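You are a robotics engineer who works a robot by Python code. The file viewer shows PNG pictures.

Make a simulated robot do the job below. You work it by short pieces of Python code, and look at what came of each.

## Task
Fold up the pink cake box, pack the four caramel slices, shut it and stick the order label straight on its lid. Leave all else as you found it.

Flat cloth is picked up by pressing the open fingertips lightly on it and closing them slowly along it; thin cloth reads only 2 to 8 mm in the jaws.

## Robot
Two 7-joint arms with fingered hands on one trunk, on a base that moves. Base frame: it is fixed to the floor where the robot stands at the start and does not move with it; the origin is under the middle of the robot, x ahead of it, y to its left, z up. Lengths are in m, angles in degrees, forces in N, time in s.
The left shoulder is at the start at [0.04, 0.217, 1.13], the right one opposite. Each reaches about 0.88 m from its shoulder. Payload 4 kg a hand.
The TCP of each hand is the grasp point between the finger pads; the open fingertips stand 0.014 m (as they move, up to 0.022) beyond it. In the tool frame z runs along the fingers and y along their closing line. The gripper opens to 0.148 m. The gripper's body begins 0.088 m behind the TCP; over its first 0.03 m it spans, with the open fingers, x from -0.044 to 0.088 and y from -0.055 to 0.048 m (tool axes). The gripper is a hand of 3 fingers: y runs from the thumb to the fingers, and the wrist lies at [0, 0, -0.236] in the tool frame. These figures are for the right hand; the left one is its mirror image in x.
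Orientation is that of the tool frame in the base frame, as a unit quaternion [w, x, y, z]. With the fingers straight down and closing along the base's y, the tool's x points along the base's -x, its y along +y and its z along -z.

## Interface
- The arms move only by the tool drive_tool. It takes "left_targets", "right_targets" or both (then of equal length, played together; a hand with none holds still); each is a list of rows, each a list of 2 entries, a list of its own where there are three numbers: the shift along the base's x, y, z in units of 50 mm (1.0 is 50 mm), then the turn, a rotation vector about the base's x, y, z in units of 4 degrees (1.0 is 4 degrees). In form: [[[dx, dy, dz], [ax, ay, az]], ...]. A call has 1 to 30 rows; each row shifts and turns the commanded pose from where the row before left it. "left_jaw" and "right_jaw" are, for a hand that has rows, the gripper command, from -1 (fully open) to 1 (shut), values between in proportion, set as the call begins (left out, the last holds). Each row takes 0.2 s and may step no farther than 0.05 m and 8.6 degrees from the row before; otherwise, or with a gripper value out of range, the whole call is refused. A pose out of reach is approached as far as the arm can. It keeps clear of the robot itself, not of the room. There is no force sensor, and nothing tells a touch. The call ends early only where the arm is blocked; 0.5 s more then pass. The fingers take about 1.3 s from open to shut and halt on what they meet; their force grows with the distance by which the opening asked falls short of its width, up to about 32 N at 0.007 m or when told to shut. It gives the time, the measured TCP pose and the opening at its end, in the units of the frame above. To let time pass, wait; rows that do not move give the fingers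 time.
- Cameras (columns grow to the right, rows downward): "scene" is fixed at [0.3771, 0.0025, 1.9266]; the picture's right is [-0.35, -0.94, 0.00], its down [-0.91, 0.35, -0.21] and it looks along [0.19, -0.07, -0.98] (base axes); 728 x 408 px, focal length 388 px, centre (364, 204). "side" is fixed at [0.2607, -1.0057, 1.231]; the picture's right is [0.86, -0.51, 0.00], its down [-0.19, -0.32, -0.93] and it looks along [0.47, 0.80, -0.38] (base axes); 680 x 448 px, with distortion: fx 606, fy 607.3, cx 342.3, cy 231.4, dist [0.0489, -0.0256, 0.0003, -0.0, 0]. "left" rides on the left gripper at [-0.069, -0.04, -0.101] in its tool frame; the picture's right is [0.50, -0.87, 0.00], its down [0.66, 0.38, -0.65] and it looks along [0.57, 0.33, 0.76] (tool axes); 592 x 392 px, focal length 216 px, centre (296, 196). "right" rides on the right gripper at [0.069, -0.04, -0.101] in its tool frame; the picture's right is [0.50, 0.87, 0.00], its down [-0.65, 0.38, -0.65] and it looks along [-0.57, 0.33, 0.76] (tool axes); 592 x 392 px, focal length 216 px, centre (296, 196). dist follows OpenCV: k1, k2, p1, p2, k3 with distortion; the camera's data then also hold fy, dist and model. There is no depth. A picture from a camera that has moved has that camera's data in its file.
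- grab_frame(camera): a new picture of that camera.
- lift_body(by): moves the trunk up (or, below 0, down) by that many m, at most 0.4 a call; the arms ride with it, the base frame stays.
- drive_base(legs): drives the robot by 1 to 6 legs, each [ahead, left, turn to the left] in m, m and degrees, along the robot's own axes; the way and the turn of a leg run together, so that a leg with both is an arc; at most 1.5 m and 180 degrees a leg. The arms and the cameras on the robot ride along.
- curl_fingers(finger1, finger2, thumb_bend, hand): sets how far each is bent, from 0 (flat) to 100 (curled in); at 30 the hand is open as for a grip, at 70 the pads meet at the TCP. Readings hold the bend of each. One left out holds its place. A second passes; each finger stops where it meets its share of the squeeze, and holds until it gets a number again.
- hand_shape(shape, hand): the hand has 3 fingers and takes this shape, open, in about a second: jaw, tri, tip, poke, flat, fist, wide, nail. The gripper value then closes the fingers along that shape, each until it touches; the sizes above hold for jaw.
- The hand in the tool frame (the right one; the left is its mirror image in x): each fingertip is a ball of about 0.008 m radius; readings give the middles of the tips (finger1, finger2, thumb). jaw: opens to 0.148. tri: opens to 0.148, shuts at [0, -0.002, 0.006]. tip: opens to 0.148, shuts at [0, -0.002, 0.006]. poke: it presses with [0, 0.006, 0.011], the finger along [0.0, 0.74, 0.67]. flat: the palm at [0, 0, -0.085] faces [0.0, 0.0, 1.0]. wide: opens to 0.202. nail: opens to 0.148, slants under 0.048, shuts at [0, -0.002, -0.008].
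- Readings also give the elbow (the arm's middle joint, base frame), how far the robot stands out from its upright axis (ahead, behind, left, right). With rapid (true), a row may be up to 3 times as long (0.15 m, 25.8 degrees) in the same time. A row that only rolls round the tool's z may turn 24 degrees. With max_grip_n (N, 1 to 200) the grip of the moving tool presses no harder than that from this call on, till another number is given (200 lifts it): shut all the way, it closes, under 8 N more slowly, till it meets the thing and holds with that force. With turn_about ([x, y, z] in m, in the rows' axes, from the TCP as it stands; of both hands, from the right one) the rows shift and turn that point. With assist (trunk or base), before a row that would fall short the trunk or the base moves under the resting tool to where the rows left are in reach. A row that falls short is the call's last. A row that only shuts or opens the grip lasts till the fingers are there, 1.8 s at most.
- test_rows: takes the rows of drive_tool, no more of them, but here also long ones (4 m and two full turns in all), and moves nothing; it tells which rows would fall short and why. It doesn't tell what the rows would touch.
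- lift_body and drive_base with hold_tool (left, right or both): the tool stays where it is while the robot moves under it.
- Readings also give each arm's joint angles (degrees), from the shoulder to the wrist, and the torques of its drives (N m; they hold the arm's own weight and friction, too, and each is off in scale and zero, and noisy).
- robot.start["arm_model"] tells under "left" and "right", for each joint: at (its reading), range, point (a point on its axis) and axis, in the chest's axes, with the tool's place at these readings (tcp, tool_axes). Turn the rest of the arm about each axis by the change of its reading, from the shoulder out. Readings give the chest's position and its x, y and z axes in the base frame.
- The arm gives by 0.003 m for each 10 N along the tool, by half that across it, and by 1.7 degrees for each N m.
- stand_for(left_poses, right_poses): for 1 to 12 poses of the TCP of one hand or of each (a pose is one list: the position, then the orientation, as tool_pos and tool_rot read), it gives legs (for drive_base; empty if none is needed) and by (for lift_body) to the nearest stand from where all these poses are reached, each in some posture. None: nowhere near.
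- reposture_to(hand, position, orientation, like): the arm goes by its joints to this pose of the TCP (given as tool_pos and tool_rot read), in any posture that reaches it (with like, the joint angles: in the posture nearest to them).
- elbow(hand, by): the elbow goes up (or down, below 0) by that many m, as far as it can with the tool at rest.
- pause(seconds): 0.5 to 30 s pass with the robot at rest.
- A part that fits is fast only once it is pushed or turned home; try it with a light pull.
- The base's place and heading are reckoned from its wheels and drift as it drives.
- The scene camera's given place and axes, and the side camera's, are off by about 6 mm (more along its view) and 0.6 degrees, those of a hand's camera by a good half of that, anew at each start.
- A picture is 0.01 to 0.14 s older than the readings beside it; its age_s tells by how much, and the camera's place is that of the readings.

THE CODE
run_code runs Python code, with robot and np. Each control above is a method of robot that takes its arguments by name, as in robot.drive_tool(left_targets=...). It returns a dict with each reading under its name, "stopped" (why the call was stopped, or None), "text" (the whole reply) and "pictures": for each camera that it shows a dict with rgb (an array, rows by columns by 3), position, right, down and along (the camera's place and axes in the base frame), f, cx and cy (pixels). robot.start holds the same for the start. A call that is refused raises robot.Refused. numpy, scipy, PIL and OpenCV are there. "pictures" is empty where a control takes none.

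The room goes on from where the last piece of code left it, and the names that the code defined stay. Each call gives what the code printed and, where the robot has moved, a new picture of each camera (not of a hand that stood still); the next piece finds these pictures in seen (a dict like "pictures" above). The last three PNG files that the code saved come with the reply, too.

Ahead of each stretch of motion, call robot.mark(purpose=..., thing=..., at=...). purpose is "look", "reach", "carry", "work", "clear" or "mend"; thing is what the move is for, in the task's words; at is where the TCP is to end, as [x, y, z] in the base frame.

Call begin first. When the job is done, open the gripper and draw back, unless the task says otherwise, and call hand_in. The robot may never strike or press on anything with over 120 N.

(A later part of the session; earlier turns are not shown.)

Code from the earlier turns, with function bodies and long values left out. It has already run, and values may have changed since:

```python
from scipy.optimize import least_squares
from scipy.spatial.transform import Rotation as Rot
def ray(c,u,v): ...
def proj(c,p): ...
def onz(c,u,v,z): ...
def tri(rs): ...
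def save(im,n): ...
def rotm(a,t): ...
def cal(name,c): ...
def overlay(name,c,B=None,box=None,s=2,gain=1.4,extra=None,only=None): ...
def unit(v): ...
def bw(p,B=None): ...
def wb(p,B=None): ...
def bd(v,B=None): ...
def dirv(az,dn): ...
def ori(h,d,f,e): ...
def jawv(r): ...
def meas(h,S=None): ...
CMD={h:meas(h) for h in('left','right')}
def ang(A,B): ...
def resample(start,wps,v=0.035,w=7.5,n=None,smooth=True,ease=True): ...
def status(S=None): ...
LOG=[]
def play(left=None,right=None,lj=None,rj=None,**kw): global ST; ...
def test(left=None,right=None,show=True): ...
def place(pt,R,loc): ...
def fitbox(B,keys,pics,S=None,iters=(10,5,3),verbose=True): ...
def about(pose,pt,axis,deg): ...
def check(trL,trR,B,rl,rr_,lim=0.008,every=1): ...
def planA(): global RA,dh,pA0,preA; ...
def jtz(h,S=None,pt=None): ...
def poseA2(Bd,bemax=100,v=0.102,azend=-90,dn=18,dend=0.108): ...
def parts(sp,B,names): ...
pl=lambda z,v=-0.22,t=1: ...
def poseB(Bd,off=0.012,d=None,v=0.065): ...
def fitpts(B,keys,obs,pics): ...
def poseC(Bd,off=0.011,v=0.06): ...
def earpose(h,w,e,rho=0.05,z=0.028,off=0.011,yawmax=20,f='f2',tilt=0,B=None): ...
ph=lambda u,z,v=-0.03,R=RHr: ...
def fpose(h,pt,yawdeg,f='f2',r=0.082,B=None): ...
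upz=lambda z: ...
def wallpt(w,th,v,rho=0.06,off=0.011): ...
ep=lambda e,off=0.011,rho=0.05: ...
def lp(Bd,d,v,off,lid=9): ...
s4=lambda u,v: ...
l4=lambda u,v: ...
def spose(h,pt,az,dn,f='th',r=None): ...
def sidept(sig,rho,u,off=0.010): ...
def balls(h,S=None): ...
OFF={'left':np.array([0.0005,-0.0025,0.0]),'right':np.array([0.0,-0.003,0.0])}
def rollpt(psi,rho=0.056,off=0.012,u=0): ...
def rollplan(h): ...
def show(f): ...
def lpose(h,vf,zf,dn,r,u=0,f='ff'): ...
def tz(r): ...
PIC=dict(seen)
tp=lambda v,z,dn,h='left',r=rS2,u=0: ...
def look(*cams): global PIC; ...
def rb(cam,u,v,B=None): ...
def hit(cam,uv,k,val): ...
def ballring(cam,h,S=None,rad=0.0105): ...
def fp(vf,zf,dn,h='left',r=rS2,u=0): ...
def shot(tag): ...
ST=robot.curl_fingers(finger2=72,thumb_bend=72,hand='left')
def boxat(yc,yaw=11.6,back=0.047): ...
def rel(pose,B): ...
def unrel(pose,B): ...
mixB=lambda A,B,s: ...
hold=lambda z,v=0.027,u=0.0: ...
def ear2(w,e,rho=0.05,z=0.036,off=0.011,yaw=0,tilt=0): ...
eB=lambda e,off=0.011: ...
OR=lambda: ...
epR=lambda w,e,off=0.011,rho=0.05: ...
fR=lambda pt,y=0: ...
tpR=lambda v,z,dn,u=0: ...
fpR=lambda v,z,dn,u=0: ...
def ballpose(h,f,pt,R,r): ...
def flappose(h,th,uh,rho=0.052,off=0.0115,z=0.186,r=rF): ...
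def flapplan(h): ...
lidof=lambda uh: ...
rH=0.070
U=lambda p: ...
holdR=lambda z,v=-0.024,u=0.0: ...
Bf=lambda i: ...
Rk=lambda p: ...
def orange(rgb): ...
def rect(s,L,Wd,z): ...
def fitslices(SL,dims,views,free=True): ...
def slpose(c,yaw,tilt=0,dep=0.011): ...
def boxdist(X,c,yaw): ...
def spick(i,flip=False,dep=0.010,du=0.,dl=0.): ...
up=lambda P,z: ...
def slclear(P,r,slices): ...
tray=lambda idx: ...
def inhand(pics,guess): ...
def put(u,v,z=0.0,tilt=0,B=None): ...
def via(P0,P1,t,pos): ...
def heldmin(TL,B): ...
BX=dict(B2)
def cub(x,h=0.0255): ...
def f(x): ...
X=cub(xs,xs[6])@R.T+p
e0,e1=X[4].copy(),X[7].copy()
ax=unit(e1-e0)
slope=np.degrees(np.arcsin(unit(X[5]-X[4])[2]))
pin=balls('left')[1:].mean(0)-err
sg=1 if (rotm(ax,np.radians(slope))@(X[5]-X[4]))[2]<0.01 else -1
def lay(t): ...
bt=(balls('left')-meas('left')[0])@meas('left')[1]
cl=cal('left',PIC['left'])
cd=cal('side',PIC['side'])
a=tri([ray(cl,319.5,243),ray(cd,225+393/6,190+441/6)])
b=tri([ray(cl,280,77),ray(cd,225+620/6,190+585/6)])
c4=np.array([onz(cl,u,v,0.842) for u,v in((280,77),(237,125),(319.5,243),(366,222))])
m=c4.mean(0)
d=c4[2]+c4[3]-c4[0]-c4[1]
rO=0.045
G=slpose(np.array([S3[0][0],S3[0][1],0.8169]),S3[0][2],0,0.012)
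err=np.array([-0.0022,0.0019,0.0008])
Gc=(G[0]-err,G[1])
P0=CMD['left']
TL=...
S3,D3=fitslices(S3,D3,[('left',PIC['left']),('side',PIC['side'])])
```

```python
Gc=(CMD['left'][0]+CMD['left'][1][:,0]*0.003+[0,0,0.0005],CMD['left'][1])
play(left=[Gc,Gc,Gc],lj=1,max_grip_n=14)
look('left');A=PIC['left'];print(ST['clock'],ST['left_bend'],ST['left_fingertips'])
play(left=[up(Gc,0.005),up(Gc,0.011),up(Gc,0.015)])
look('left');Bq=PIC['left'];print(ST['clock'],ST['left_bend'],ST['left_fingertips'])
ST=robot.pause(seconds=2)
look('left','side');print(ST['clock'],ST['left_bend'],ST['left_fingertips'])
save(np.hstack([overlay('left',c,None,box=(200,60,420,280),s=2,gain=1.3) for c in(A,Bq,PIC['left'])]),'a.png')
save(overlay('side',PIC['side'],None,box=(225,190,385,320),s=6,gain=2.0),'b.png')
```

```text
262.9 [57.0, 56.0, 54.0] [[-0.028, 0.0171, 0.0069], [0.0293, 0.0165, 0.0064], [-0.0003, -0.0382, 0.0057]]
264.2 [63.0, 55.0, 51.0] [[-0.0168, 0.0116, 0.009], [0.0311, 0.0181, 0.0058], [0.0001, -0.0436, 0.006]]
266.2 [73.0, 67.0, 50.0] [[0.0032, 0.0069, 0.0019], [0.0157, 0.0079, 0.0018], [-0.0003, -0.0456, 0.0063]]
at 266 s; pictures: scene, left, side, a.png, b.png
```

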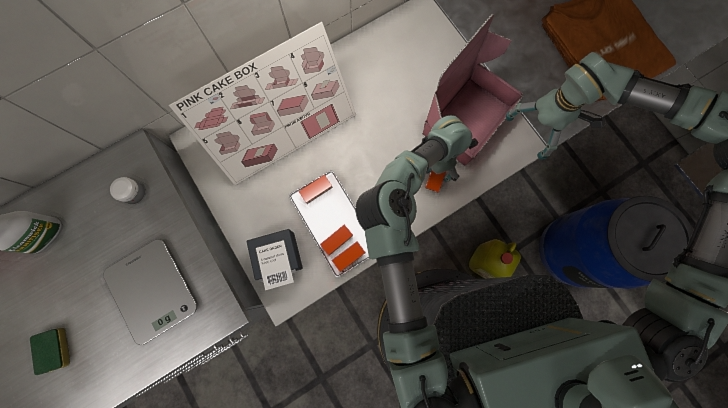

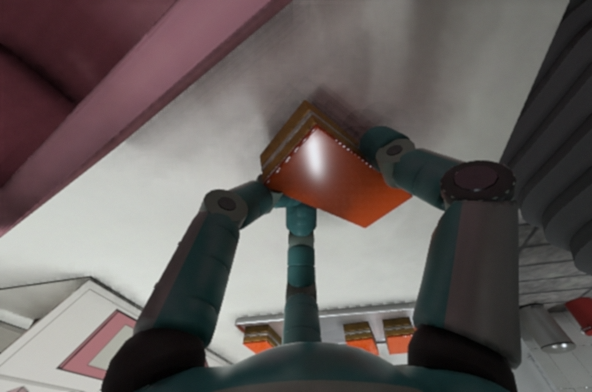

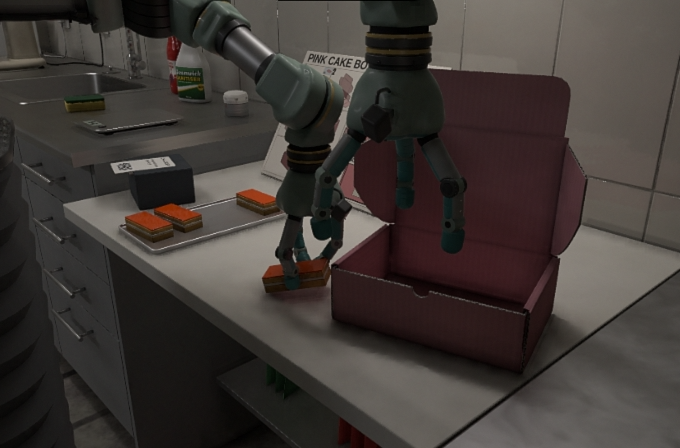

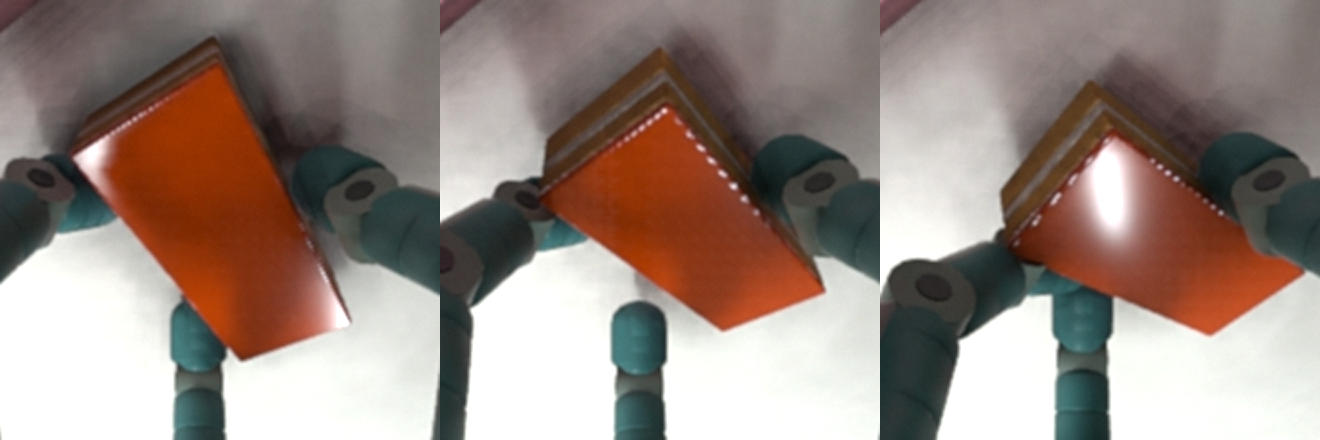

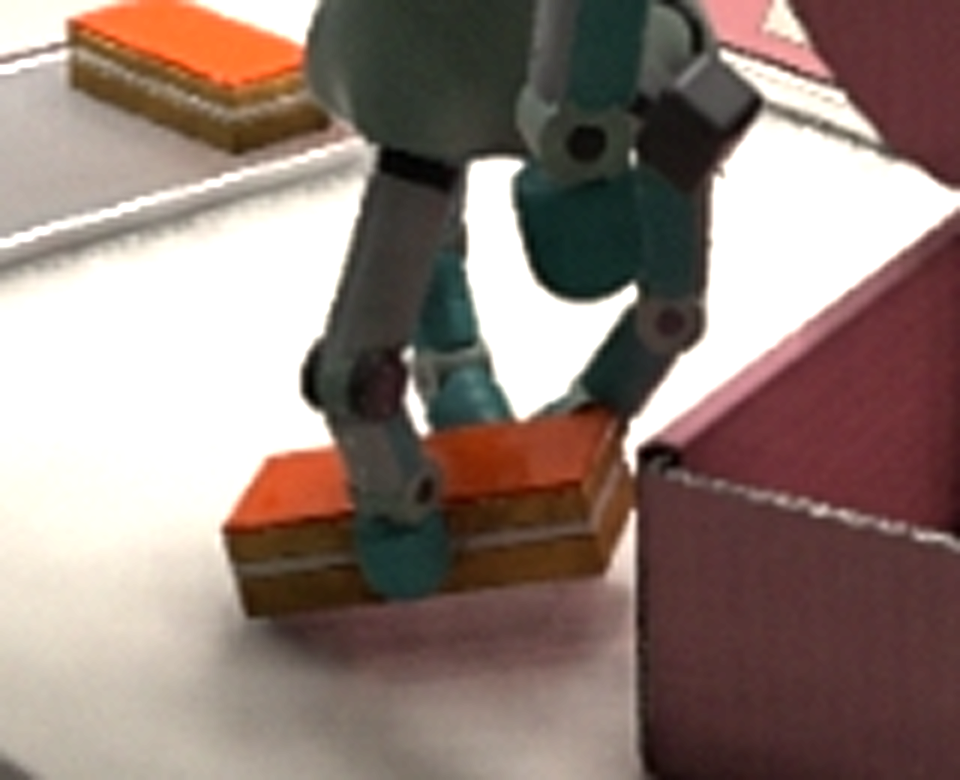

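```python
p,R=meas('left');cl=cal('left',PIC['left']);cd=cal('side',PIC['side'])
sx=lambda a,b:(225+a/6,190+b/6)
obs=[(cl,0,(314,127)),(cl,3,(265,183)),(cl,2,(366,227)),(cl,4,(306,100.5)),(cd,1,sx(222,530)),(cd,5,sx(247,616)),(cd,4,sx(607,574)),(cd,0,sx(592,487)),(cd,2,sx(270,455))]
def fitcub(obs,x0):
    p,R=meas('left')
    def f(x):
        X=cub(x,x[6])@R.T+p;return np.r_[np.concatenate([proj(c,X[i])[0]-uv for c,i,uv in obs]),(x[6]-0.0245)*500]
    s=least_squares(f,x0,x_scale=[.001]*3+[.02]*3+[.001]);xs=s.x;print(xs[:3].round(4),np.degrees(xs[3:6]).round(1),xs[6].round(4),s.fun.round(1));return xs,cub(xs,xs[6])@R.T+p
xs,X=fitcub(obs,[0,-0.02,0.01,0,-0.2,-0.4,0.0245]);print(X.round(4))
Rs=Rot.from_rotvec(xs[3:6]).as_matrix();bt=(balls('left')-p)@R;print('balls in slice frame',((bt-xs[:3])@Rs).round(4))
bs=np.array([37,42,50,52,55,57,62,71]);print(np.polyfit([37,42,50,52,62],[0.070,0.060,0.045,0.042,0.0243],1))
```

```text
[ 0.0119 -0.021   0.0112] [ -0.7 -11.3 -21.6] 0.0236 [ 0.4 -0.4 -0.9  0.   0.2 -0.2 -0.8  0.1  0.  -0.8 -0.3 -0.  -0.8  0.4 -1.7 -0.5 -0.4  0.7 -0.5]
[[ 0.6163 -0.3434  0.8616]
 [ 0.5497 -0.2885  0.8445]
 [ 0.5745 -0.2587  0.8433]
 [ 0.6412 -0.3136  0.8604]
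 [ 0.6194 -0.3469  0.8384]
 [ 0.5528 -0.292   0.8214]
 [ 0.5776 -0.2622  0.8202]
 [ 0.6442 -0.3171  0.8373]]
balls in slice frame [[-0.0195  0.0255 -0.0052]
 [-0.0067  0.0303 -0.008 ]
 [-0.0018 -0.0302 -0.0029]]
[-0.0018  0.1368]
at 266 s; pictures: none, as the robot has not moved
```

```python
P0=CMD['left']
robot.mark(purpose='mend',thing='first caramel slice (grip anew with still fingers)',at=up(P0,-0.012)[0].tolist())
play(left=[up(P0,-0.006),up(P0,-0.012)])
ST=robot.curl_fingers(finger1=61,finger2=61,thumb_bend=43,hand='left')
print(ST['left_bend'],ST['left_fingertips'])
look('left','side','right')
c=X.mean(0);S3,D3=fitslices([[c[0],c[1],50.5]],[0.0875,0.0385,0.8418],[('left',PIC['left']),('side',PIC['side']),('right',PIC['right'])],free=False)
save(overlay('left',PIC['left'],None,box=(200,40,440,300),s=4,gain=1.3,extra=np.r_[rect(S3[0],*D3),balls('left')]),'a.png')
save(overlay('side',PIC['side'],None,box=(225,190,385,320),s=6,gain=2.0,extra=rect(S3[0],*D3)),'b.png')
```

```text
[65.0, 61.0, 44.0] [[-0.0144, 0.01, 0.0048], [0.0209, 0.0124, 0.0073], [-0.0003, -0.0576, 0.0068]]
[[ 0.5945 -0.3063 45.3298]] [0.0875 0.0385 0.8418] [10, 12, 20] 0.63
at 268 s; pictures: scene, left, side, a.png, b.png
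```

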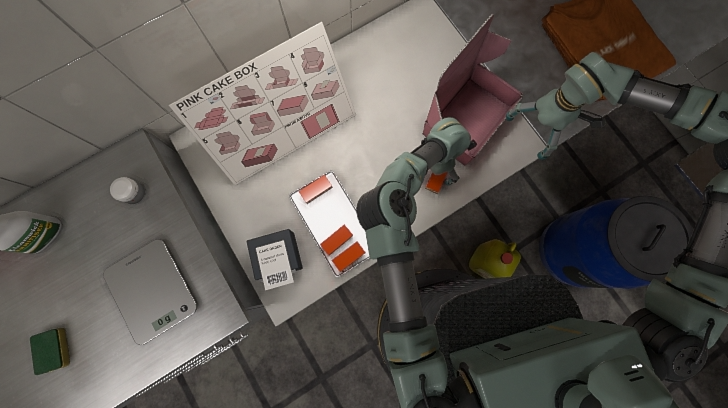

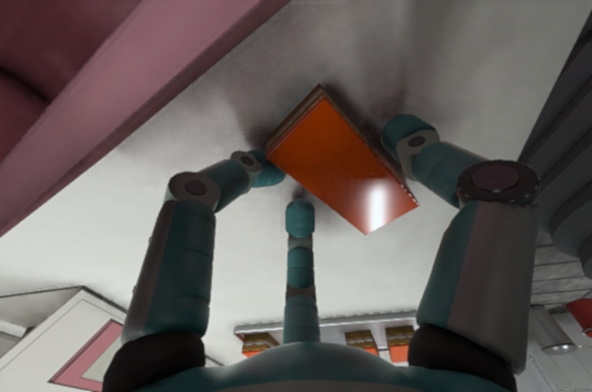

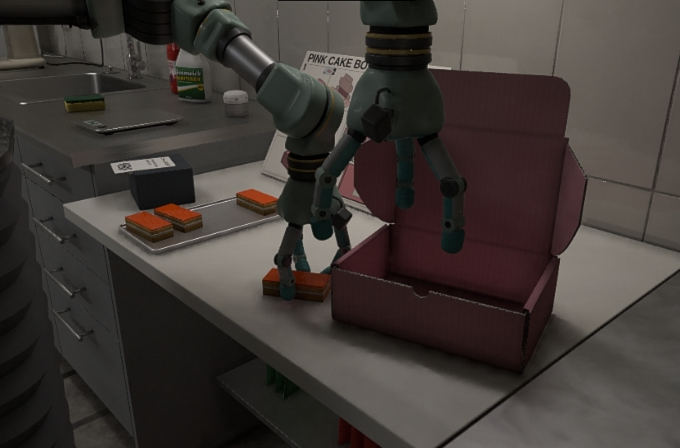

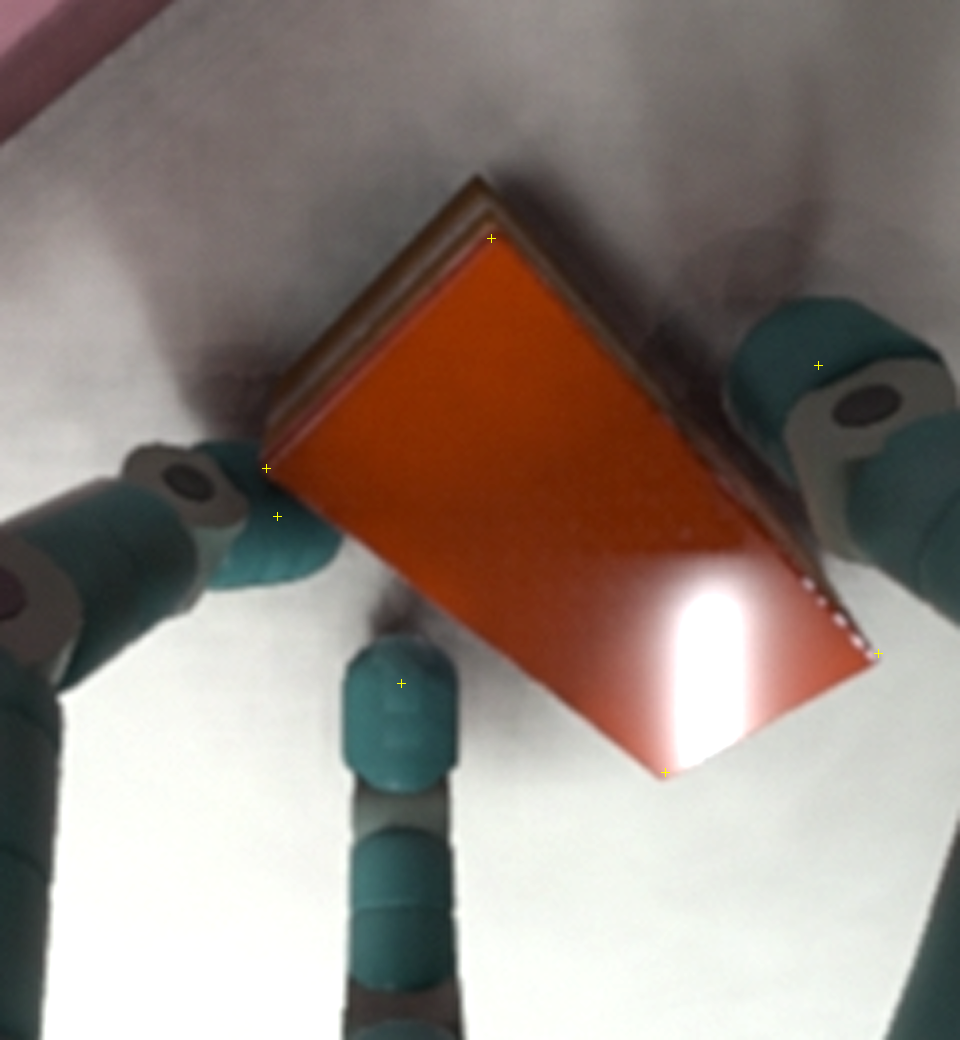

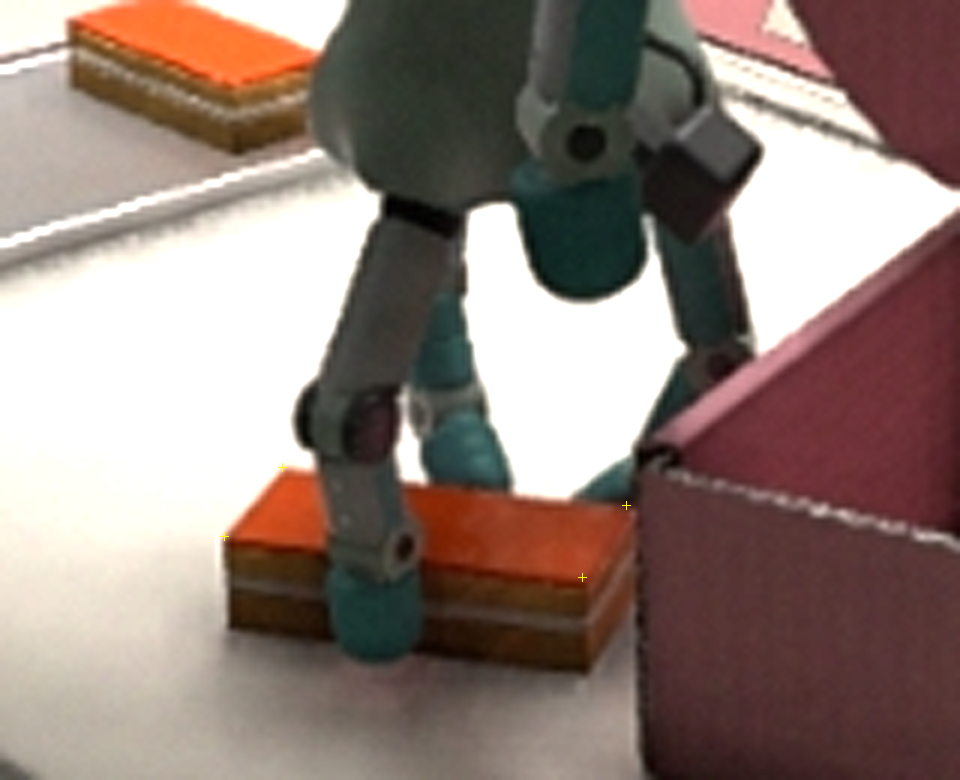

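```python
def slpose(c,yaw,tilt=0,dep=0.011,yc=0.0163):
    n=np.array([np.cos(np.radians(yaw)),np.sin(np.radians(yaw)),0]);l=np.array([-n[1],n[0],0]);R=np.array([l,n,[0,0,-1]]).T
    P=(np.array(c)+n*yc+[0,0,0.0245-dep+0.007],R)
    if tilt: P=about(P,np.array(c)-np.sign(tilt)*n*0.0194,l,-tilt)
    return P
G=slpose(np.array([S3[0][0],S3[0][1],0.8175]),S3[0][2],0,0.011,0.0185)
err=meas('left')[0]-CMD['left'][0];print(err,G[0],meas('left')[0]);err[2]=0.0005
Gc=(G[0]-err,G[1])
play(left=resample(CMD['left'],[Gc],n=3))
print('at',(meas('left')[0]-G[0]).round(4),ST['left_bend'],ST['left_fingertips'])
look('left');A=PIC['left']
save(overlay('left',PIC['left'],None,box=(200,40,440,300),s=3,gain=1.3,extra=np.r_[rect(S3[0],*D3),balls('left')]),'a.png')
```

```text
[-0.0027  0.0018  0.0004] [ 0.6075 -0.2931  0.838 ] [ 0.6214 -0.3022  0.8405]
at [ 0.0002  0.0013 -0.0004] [61.0, 61.0, 44.0] [[-0.0213, 0.0124, 0.0052], [0.0209, 0.0124, 0.0073], [-0.0003, -0.0576, 0.0068]]
at 269 s; pictures: scene, left, side, a.png
```

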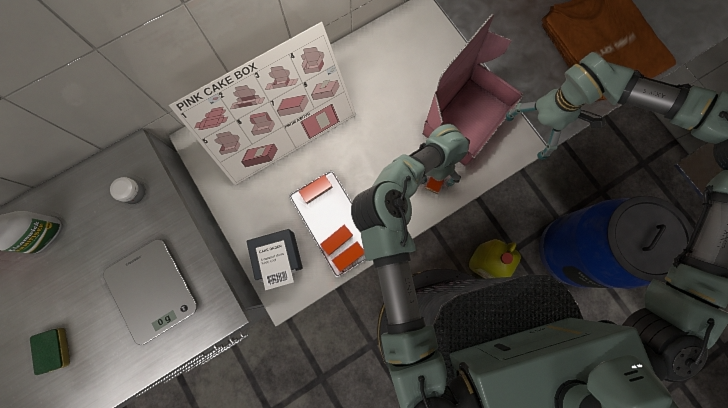

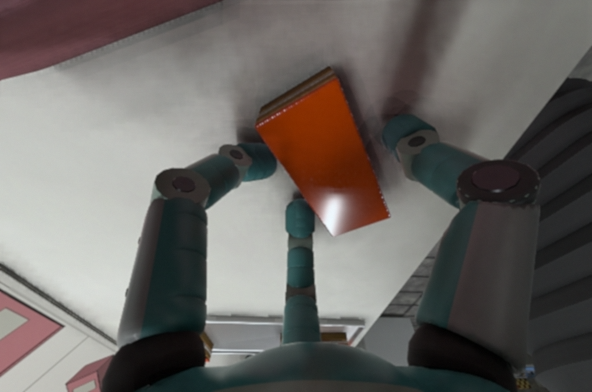

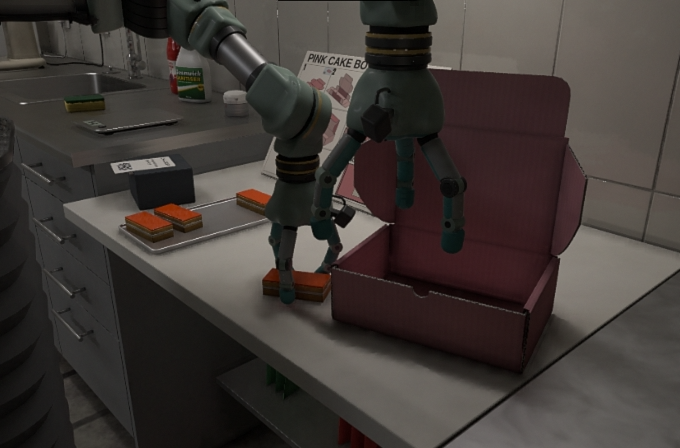

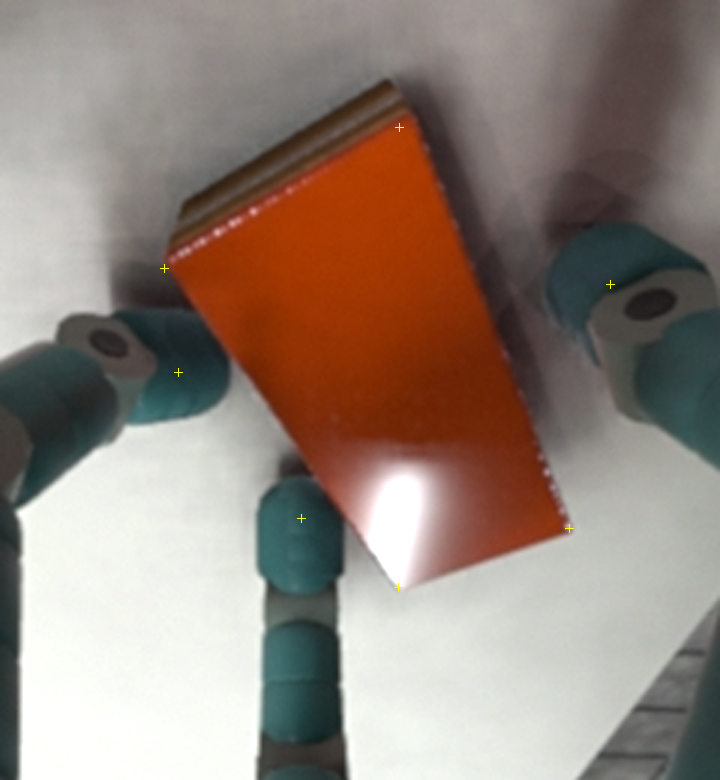

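```python
ST=robot.curl_fingers(thumb_bend=62,hand='left')
look('left');A=PIC['left'];print(ST['clock'],ST['left_bend'],ST['left_fingertips'])
Gc=CMD['left'];zpick=meas('left')[0][2]
play(left=[up(Gc,0.005),up(Gc,0.011),up(Gc,0.015)])
look('left');Bq=PIC['left'];print(ST['clock'],ST['left_bend'],ST['left_fingertips'])
ST=robot.pause(seconds=1)
look('left','side');print(ST['clock'],ST['left_bend'],ST['left_fingertips'])
save(np.hstack([overlay('left',c,None,box=(200,50,420,270),s=2,gain=1.3) for c in(A,Bq,PIC['left'])]),'a.png')
save(overlay('side',PIC['side'],None,box=(225,190,385,320),s=6,gain=2.0),'b.png')
```

```text
270.8 [60.0, 61.0, 57.0] [[-0.0228, 0.0137, 0.0056], [0.0203, 0.0143, 0.0078], [-0.0001, -0.0379, 0.0081]]
271.8 [61.0, 61.0, 56.0] [[-0.0217, 0.012, 0.0065], [0.0213, 0.0117, 0.0061], [0.0008, -0.0387, 0.0082]]
272.8 [61.0, 61.0, 56.0] [[-0.0217, 0.012, 0.0065], [0.0213, 0.0117, 0.0061], [0.0008, -0.0387, 0.0082]]
at 273 s; pictures: scene, left, side, a.png, b.png
```

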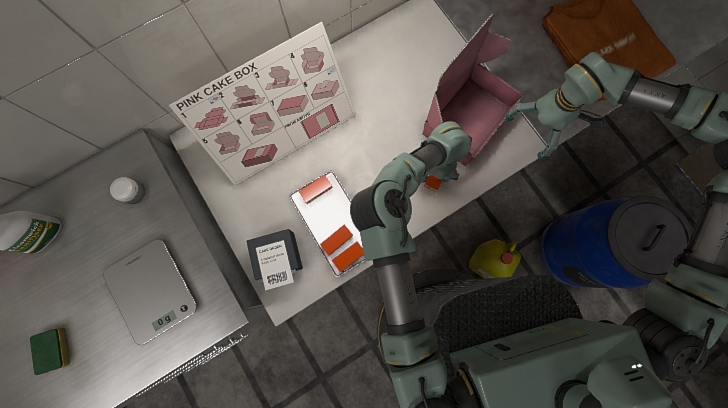

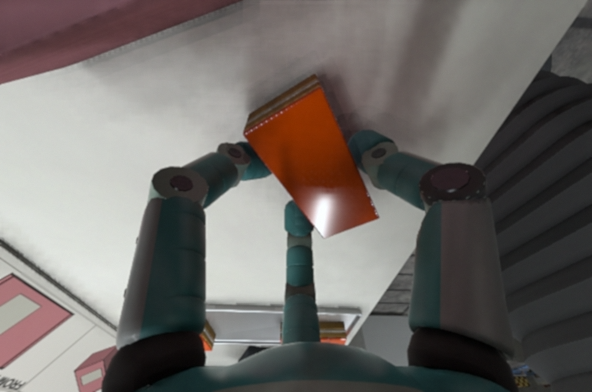

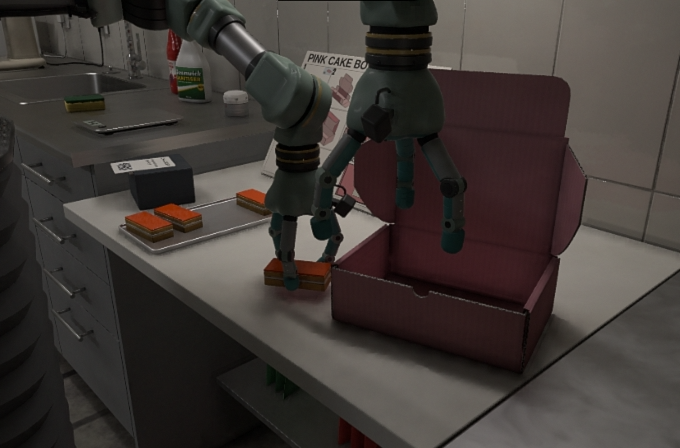

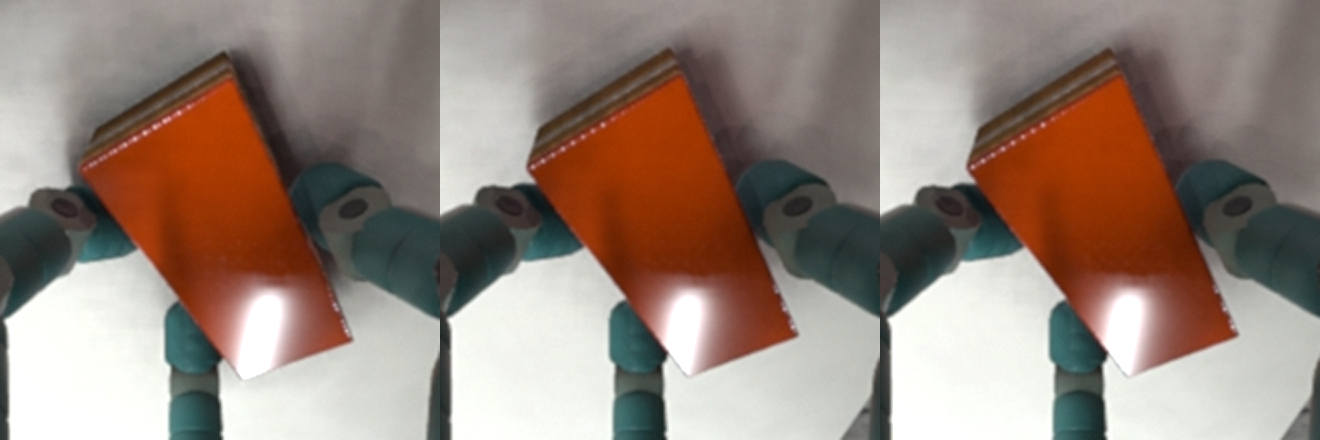

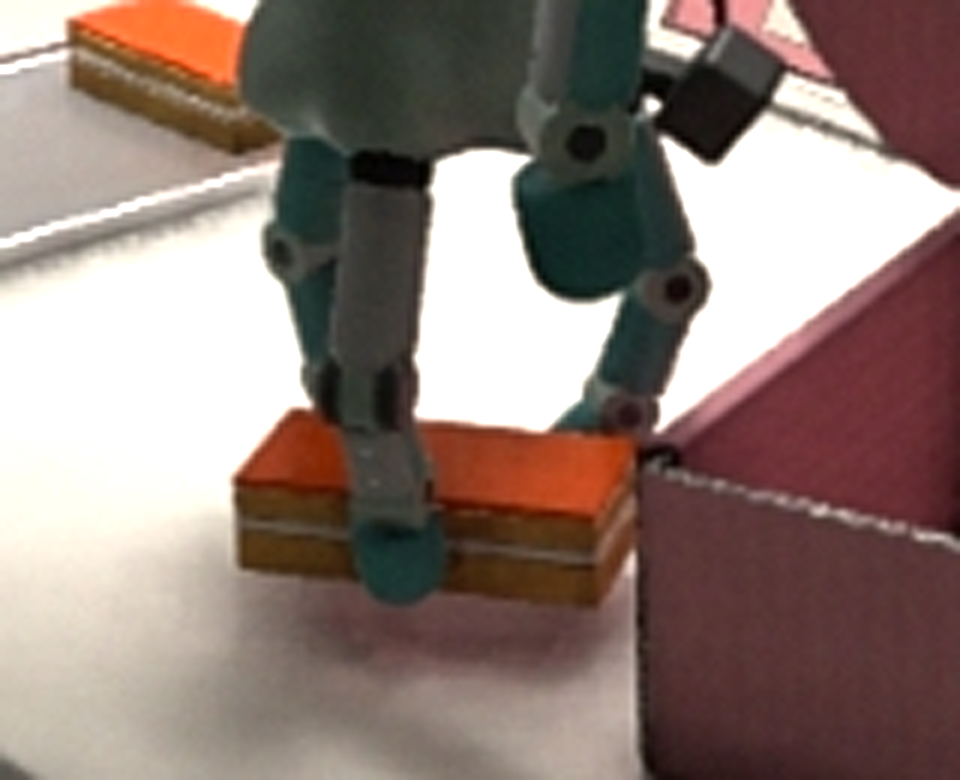

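```python
look();BX=fitbox(BX,['x','y','yaw'],PIC,ST)
IH=inhand(PIC,[0,-0.013,0,zpick-0.842])
BT=dict(BX,x=0.586,y=-0.292,yaw=11.0)
rD=0.064
def hookR(u,v,z,B,tilt=6):
    R=ori('right',bd([np.sin(np.radians(tilt)),0,-np.cos(np.radians(tilt))],B),'th',bd([0,-1,0],B))
    return place(bw(np.array([u,v,z])+OFF['right'],B),R,np.array([0,0,0.007]))
vh=0.115-0.0105-0.5*(rD+0.003)
inR=resample(CMD['right'],[hookR(-0.09,0.025,0.145,BX),hookR(-0.015,0.04,0.115,BX),hookR(-0.002,0.045,0.07,BX),hookR(0,0.052,0.035,BX),hookR(0,vh-0.003,0.03,BX)],v=0.032)
ss=[0.03,0.10,0.20,0.31,0.42,0.53,0.64,0.75,0.85,0.93,0.98,1.0]
dragR=[hookR(-0.004*min(1,3*s),vh,0.03,mixB(BX,BT,s)) for s in ss]
P0=CMD['left'];WL=put(-0.055,0.255,0.125,0,BT)
outL=resample(P0,[via(P0,WL,0.1,P0[0]+[-0.012,0.02,0.035]),via(P0,WL,0.6,(P0[0]+WL[0])/2+[0,0,0.03]),WL],v=0.032)
TR=inR+dragR;n=len(inR)
check(outL,TR,lambda i:BX if i<n else mixB(BX,BT,ss[min(i-n,len(ss)-1)]),[0.0243,0.0243,0.039],rD,lim=0.006)
print(n,len(outL));test(left=outL,right=TR)
```

```text
{'x': (0.7332, 0.0002), 'y': (-0.4632, 0.0001), 'yaw': (30.3, 0.1)} [186, 250, 35, 169] med 0.72
in hand [ 0.0016 -0.0156 -3.3267 -0.0025] med 1.04
9 L {} R {'iL': 'f21 5'}
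10 L {} R {'iL': 'f21 2'}
11 L {} R {'iL': 'f21 2'}
12 L {} R {'iL': 'f11 2'}
13 L {} R {'iL': 'f21 2'}
14 L {} R {'iL': 'f11 2'}
15 L {} R {'iL': 'f21 2'}
16 L {} R {'iL': 'f21 2'}
17 L {} R {'iL': 'f21 2'}
18 L {} R {'iL': 'f11 2'}
19 L {} R {'iL': 'f21 2'}
20 L {} R {'iL': 'f21 2'}
21 L {} R {'iL': 'f11 2'}
N 22 ik 0.0002 0.0002 [ 116.   45. -125.  123.  120.  -79.  106.] [  96.   -0. -120.   85. -105.   68.  140.]
10 11
every row is in reach
left fingertips at the last pose, as now bent (base frame): [[0.512, -0.07, 0.963], [0.506, -0.027, 0.963], [0.458, -0.055, 0.961]]
right fingertips at the last pose, as now bent (base frame): [[0.504, -0.2, 0.845], [0.622, -0.177, 0.857], [0.582, -0.292, 0.851]]
at 273 s; pictures: scene, side
```

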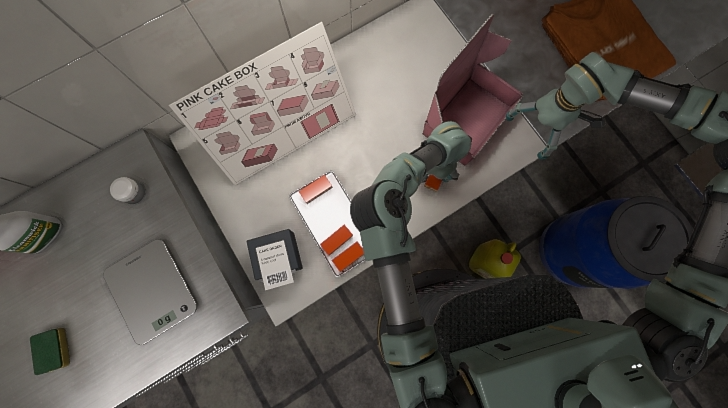

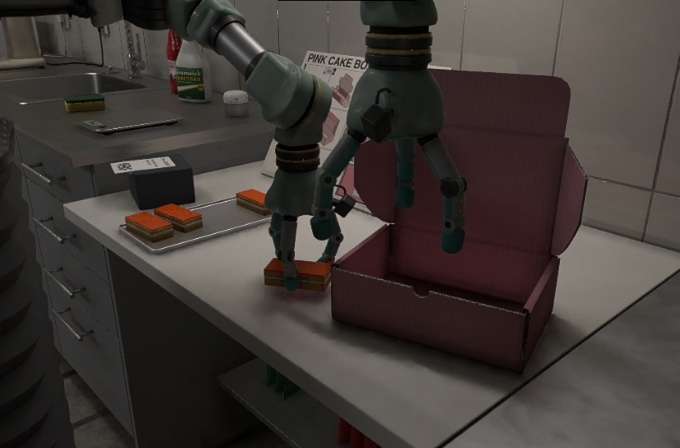

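```python
robot.mark(purpose='mend',thing='pink cake box (draw it back to its place)',at=dragR[-1][0].tolist())
ok=play(left=outL,right=inR,rj=jawv(rD))
look();print(ST['left_bend'],ST['right_bend'])
B2=fitbox(BX,['x','y','yaw'],PIC,ST);IH2=inhand(PIC,IH)
moved=np.hypot(B2['x']-BX['x'],B2['y']-BX['y']);print('box moved',moved, wb(balls('right'),B2).round(4))
if ok and moved<0.008 and abs(IH2[2]-IH[2])<5:
    play(right=dragR);look()
    B2=fitbox(BT,['x','y','yaw'],PIC,ST,iters=(15,8));B2=fitbox(B2,['x','y','yaw','B','lid','F'],PIC,ST)
save(overlay('side',PIC['side'],B2,box=(120,40,460,400),s=3,gain=1.6),'o_side.png')
save(overlay('left',PIC['left'],B2,s=2,gain=1.3),'o_l.png')
BX=B2;status()
```

```text
[61.0, 61.0, 56.0] [40.0, 40.0, 42.0]
{'x': (0.7352, 0.0002), 'y': (-0.463, 0.0003), 'yaw': (31.4, 0.1)} [273, 220, 0, 57] med 1.08
in hand [-0.0017 -0.0136  0.8367 -0.0023] med 0.34
box moved 0.001967011264823155 [[-0.0562  0.103   0.0243]
 [ 0.0581  0.1011  0.0358]
 [-0.0005  0.0018  0.0306]]
{'x': (0.5918, 0.0001), 'y': (-0.2902, 0.0001), 'yaw': (12.1, 0.1)} [191, 301, 42, 67] med 0.87
{'x': (0.592, 0.0002), 'y': (-0.2902, 0.0002), 'yaw': (12.5, 0.1), 'B': (87.0, 0.5), 'lid': (2.2, 0.6), 'F': (89.6, 0.4)} [194, 286, 31, 64] med 0.78
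t 279.2 stopped: None
left pos [ 0.497  -0.0484  0.9689] err mm [-2.1  3.3  0.9] deg 0.3 open 0.0405 bend [61.0, 61.0, 56.0] 
   q [117.5, 45.2, -125.3, 124.1, 120.5, -79.2, 106.6] tq [14.17, -3.67, 5.6, -0.18, 0.08, -0.21, -0.13] 
   tips(box) [[-0.0302, 0.234, 0.1425], [-0.0268, 0.2769, 0.1427], [-0.0788, 0.2607, 0.1408]]
right pos [ 0.5683 -0.2237  0.8572] err mm [-2.2  3.1  0.2] deg 0.5 open 0.1108 bend [40.0, 40.0, 40.0] 
   q [96.7, -0.2, -120.0, 86.7, -106.2, 69.0, 141.0] tq [18.08, 0.87, 5.43, -0.7, -0.02, 0.08, -0.04] 
   tips(box) [[-0.0618, 0.1036, 0.0252], [0.0473, 0.1011, 0.0366], [-0.0094, 0.0066, 0.032]]
at 279 s; pictures: scene, right, left, side, o_side.png, o_l.png
```

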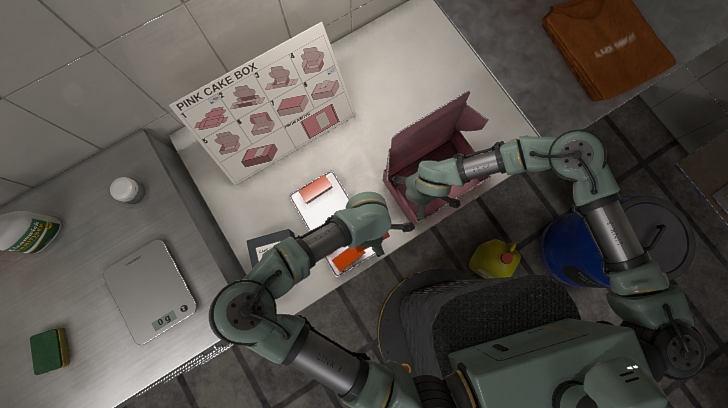

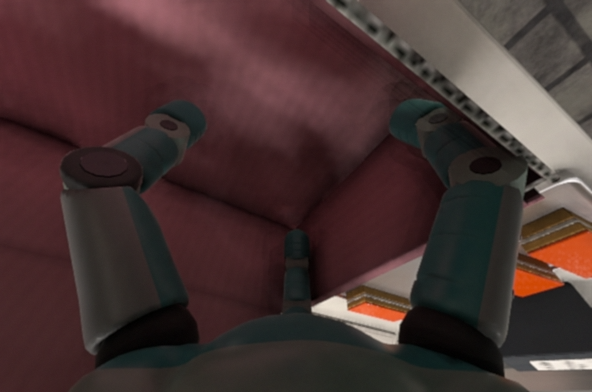

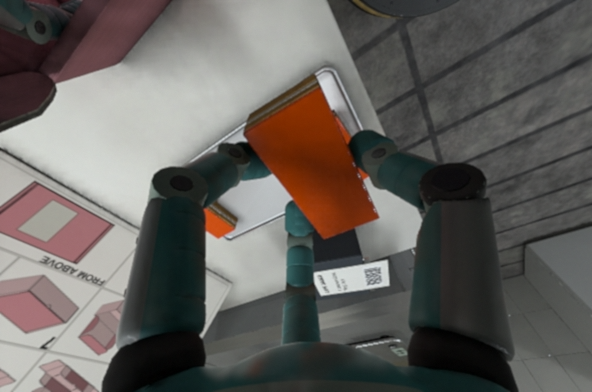

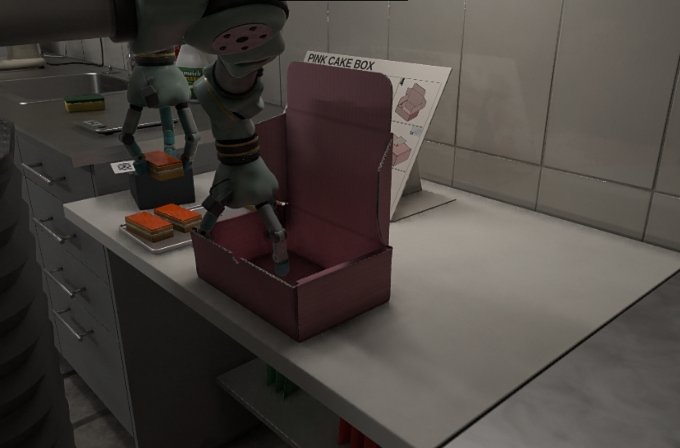

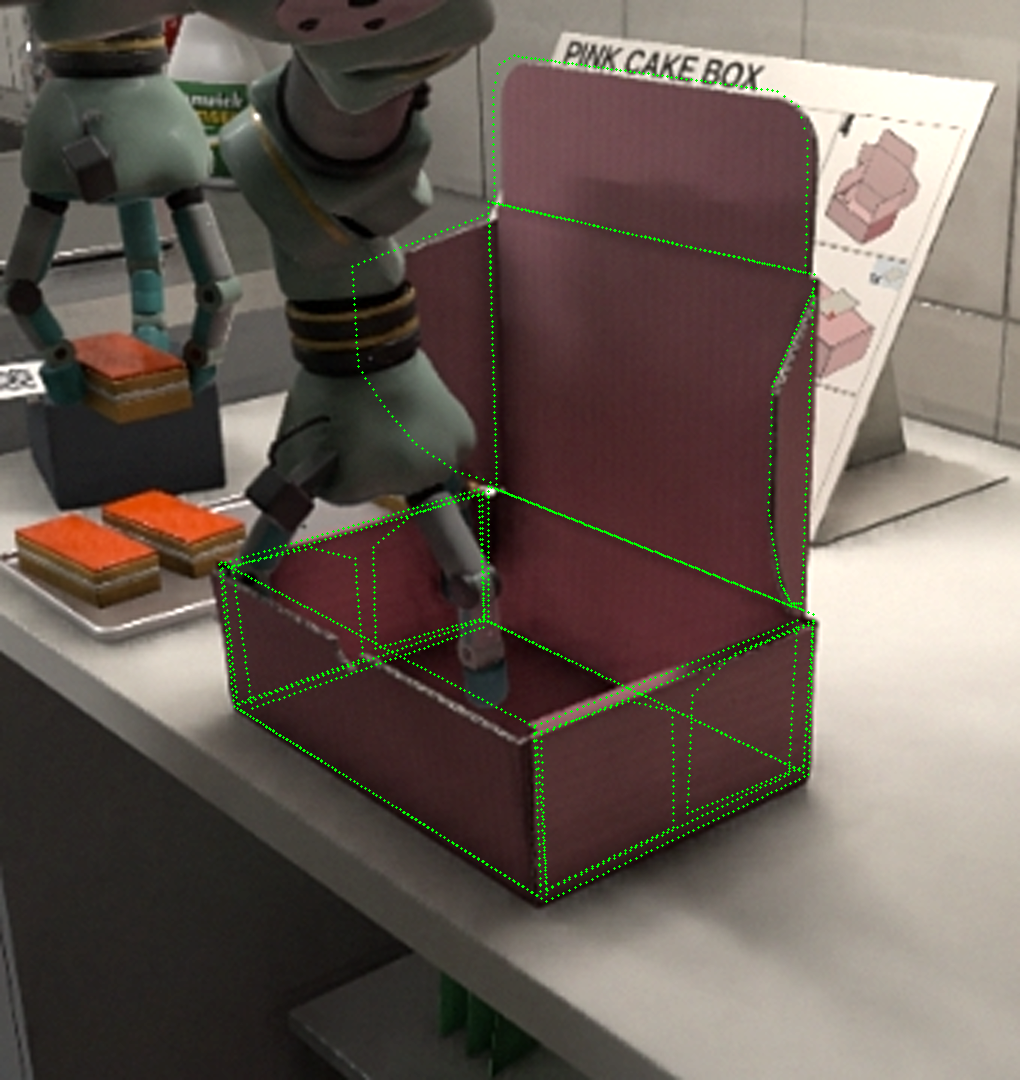

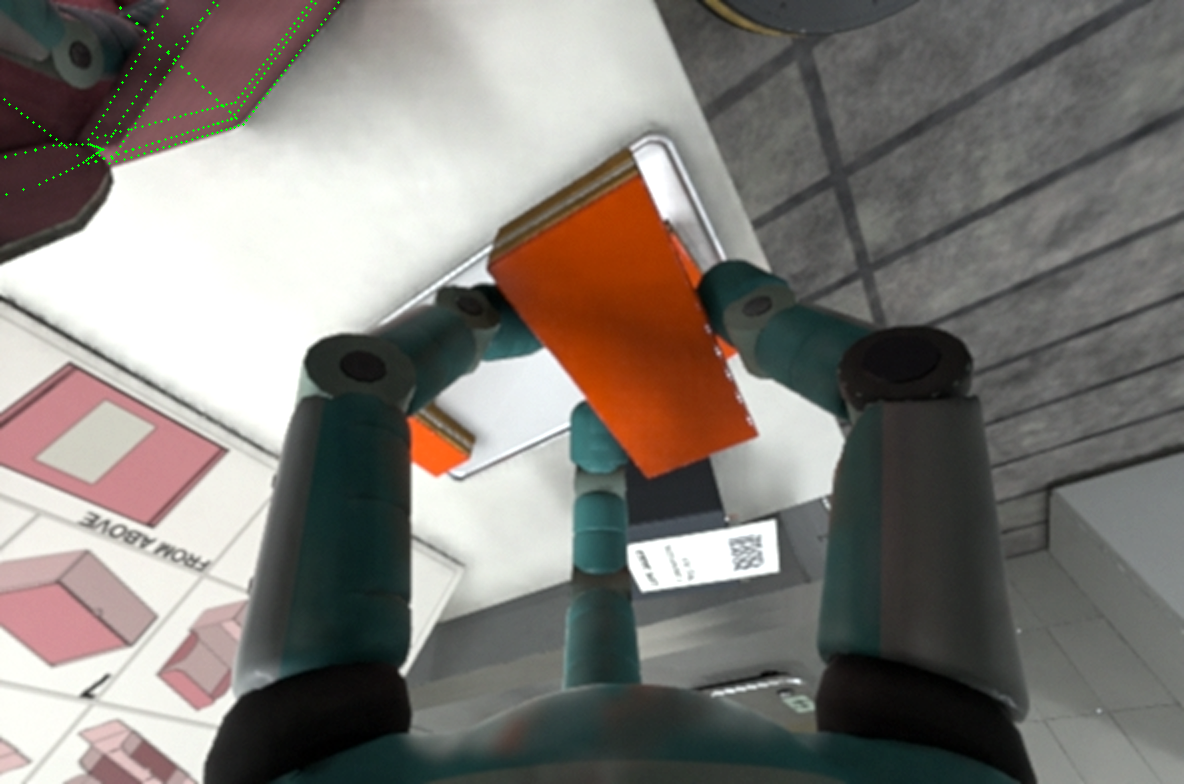

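```python
B1=fitpts(dict(BX,fL=50),['fL'],[('left','fL',4,(80/2,232/2))],PIC)
BX=dict(BX,fL=min(B1['fL'],56),F=85)
IH=inhand(PIC,IH2);IH[3]=zpick-0.842
def put(u,v,z=0.0,tilt=0,B=None):
    B=B or BX;yaw=np.radians(B['yaw']);n=np.array([np.cos(yaw),np.sin(yaw),0]);l=np.array([-n[1],n[0],0])
    R=np.array([l,n,[0,0,-1]]).T@rotm([0,0,1],-np.radians(IH[2]));c=bw([u,v,z],B)
    P=place(c,R,np.array([IH[0],IH[1],IH[3]+0.0245]))
    return about(P,c-np.sign(tilt)*n*0.0194,l,-tilt) if tilt else P
def vert(h,yaw): # vertical hand, tool y at this box-frame heading
    n=bd(dirv(yaw,0));return np.array([[-n[1],n[0],0],n,[0,0,-1]]).T
print(dirv(30,0),ang(vert('right',90),spose('right',[0,0,0],90,90)[1]))
P0=CMD['right'];RW=(bw([-0.04,-0.265,0.195]),vert('right',119))
outR=resample(P0,[hookR(0.0,0.055,0.05,BX,5),hookR(-0.002,0.04,0.115,BX,4),via(P0,RW,0.35,bw([-0.04,-0.035,0.16])),via(P0,RW,0.7,bw([-0.068,-0.14,0.185])),RW],v=0.036)
P0=CMD['left'];PA=put(0.026,-0.050,0.030,7)
inL=resample(P0,[put(-0.068,0.15,0.128,1),put(-0.05,0.06,0.125,4),put(0.008,-0.03,0.105,7),put(0.024,-0.049,0.065,7),PA],v=0.032)
k=6;TL=[P0]*k+inL
rS3=[0.0243,0.0243,0.039]
check(TL,outR,BX,rS3,lambda i:rD if i<6 else 0.05,lim=0.014);heldmin(inL,BX)
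```

```text
{'fL': 52.9} res [-0.6  0.4]
in hand [-0.0015 -0.0136  0.9334 -0.0022] med 0.59
[ 0.866  0.5   -0.   ] 3.508354649267438e-15
0 L {} R {'F': 'f11 12', 'iL': 'f11 13'}
19 L {'lid': 'f10 13'} R {}
N 20 ik 0.0002 0.0001 [  95.   -4. -119.   63.  123.  -77.  106.] [ 116.   35. -128.   81.  -90.   87.   53.]
['fL 75', 'oL 61', 'F 49', 'F 47', 'F 47', 'F 47', 'iL 46', 'F 51', 'F 59', 'iR 64', 'iR 41', 'iR 26', 'iR 21', 'iR 20']
at 279 s; pictures: none, as the robot has not moved
```

```python
robot.mark(purpose='carry',thing='first caramel slice into the cake box',at=put(0.027,-0.05,0,7)[0].tolist())
ok=play(left=TL,right=outR)
look()
IH2=inhand(PIC,IH)
B2=fitbox(BX,['x','y','yaw','lid','B','fL','fR'],PIC,ST)
save(overlay('left',PIC['left'],B2,s=2,gain=1.5,extra=balls('left')),'o_l.png')
save(overlay('side',PIC['side'],B2,box=(120,40,460,400),s=3,gain=1.6),'o_side.png')
status()
```

```text
in hand [ 0.8886  0.3141 -7.1554  0.2181] med 0.87
{'x': (0.5923, 0.0002), 'y': (-0.289, 0.0002), 'yaw': (11.2, 0.1), 'lid': (2.7, 0.4), 'B': (87.2, 0.3), 'fL': (78.0, 1.5), 'fR': (66.4, 0.9)} [148, 254, 54, 163] med 0.69
t 284.5 stopped: None
left pos [ 0.6369 -0.3266  0.8764] err mm [-1.5  2.8  1.1] deg 0.5 open 0.0406 bend [61.0, 61.0, 56.0] 
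   q [95.9, -2.9, -119.7, 67.1, 122.1, -75.7, 107.5] tq [20.5, 0.69, 4.77, -1.88, -0.04, -0.29, -0.03] 
   tips(box) [[0.0491, -0.0667, 0.0515], [0.0478, -0.0237, 0.0516], [-0.0016, -0.0454, 0.0437]]
right pos [ 0.6097 -0.5545  1.0147] err mm [-0.8  3.1 -0.3] deg 0.3 open 0.111 bend [40.0, 40.0, 40.0] 
   q [116.5, 35.3, -126.8, 83.4, -91.3, 87.3, 55.7] tq [17.76, -2.29, 6.0, -1.73, -0.01, 0.2, -0.08] 
   tips(box) [[-0.1034, -0.2602, 0.1892], [-0.0078, -0.207, 0.1884], [-0.0092, -0.3172, 0.1889]]
at 285 s; pictures: scene, right, left, side, o_l.png, o_side.png
```

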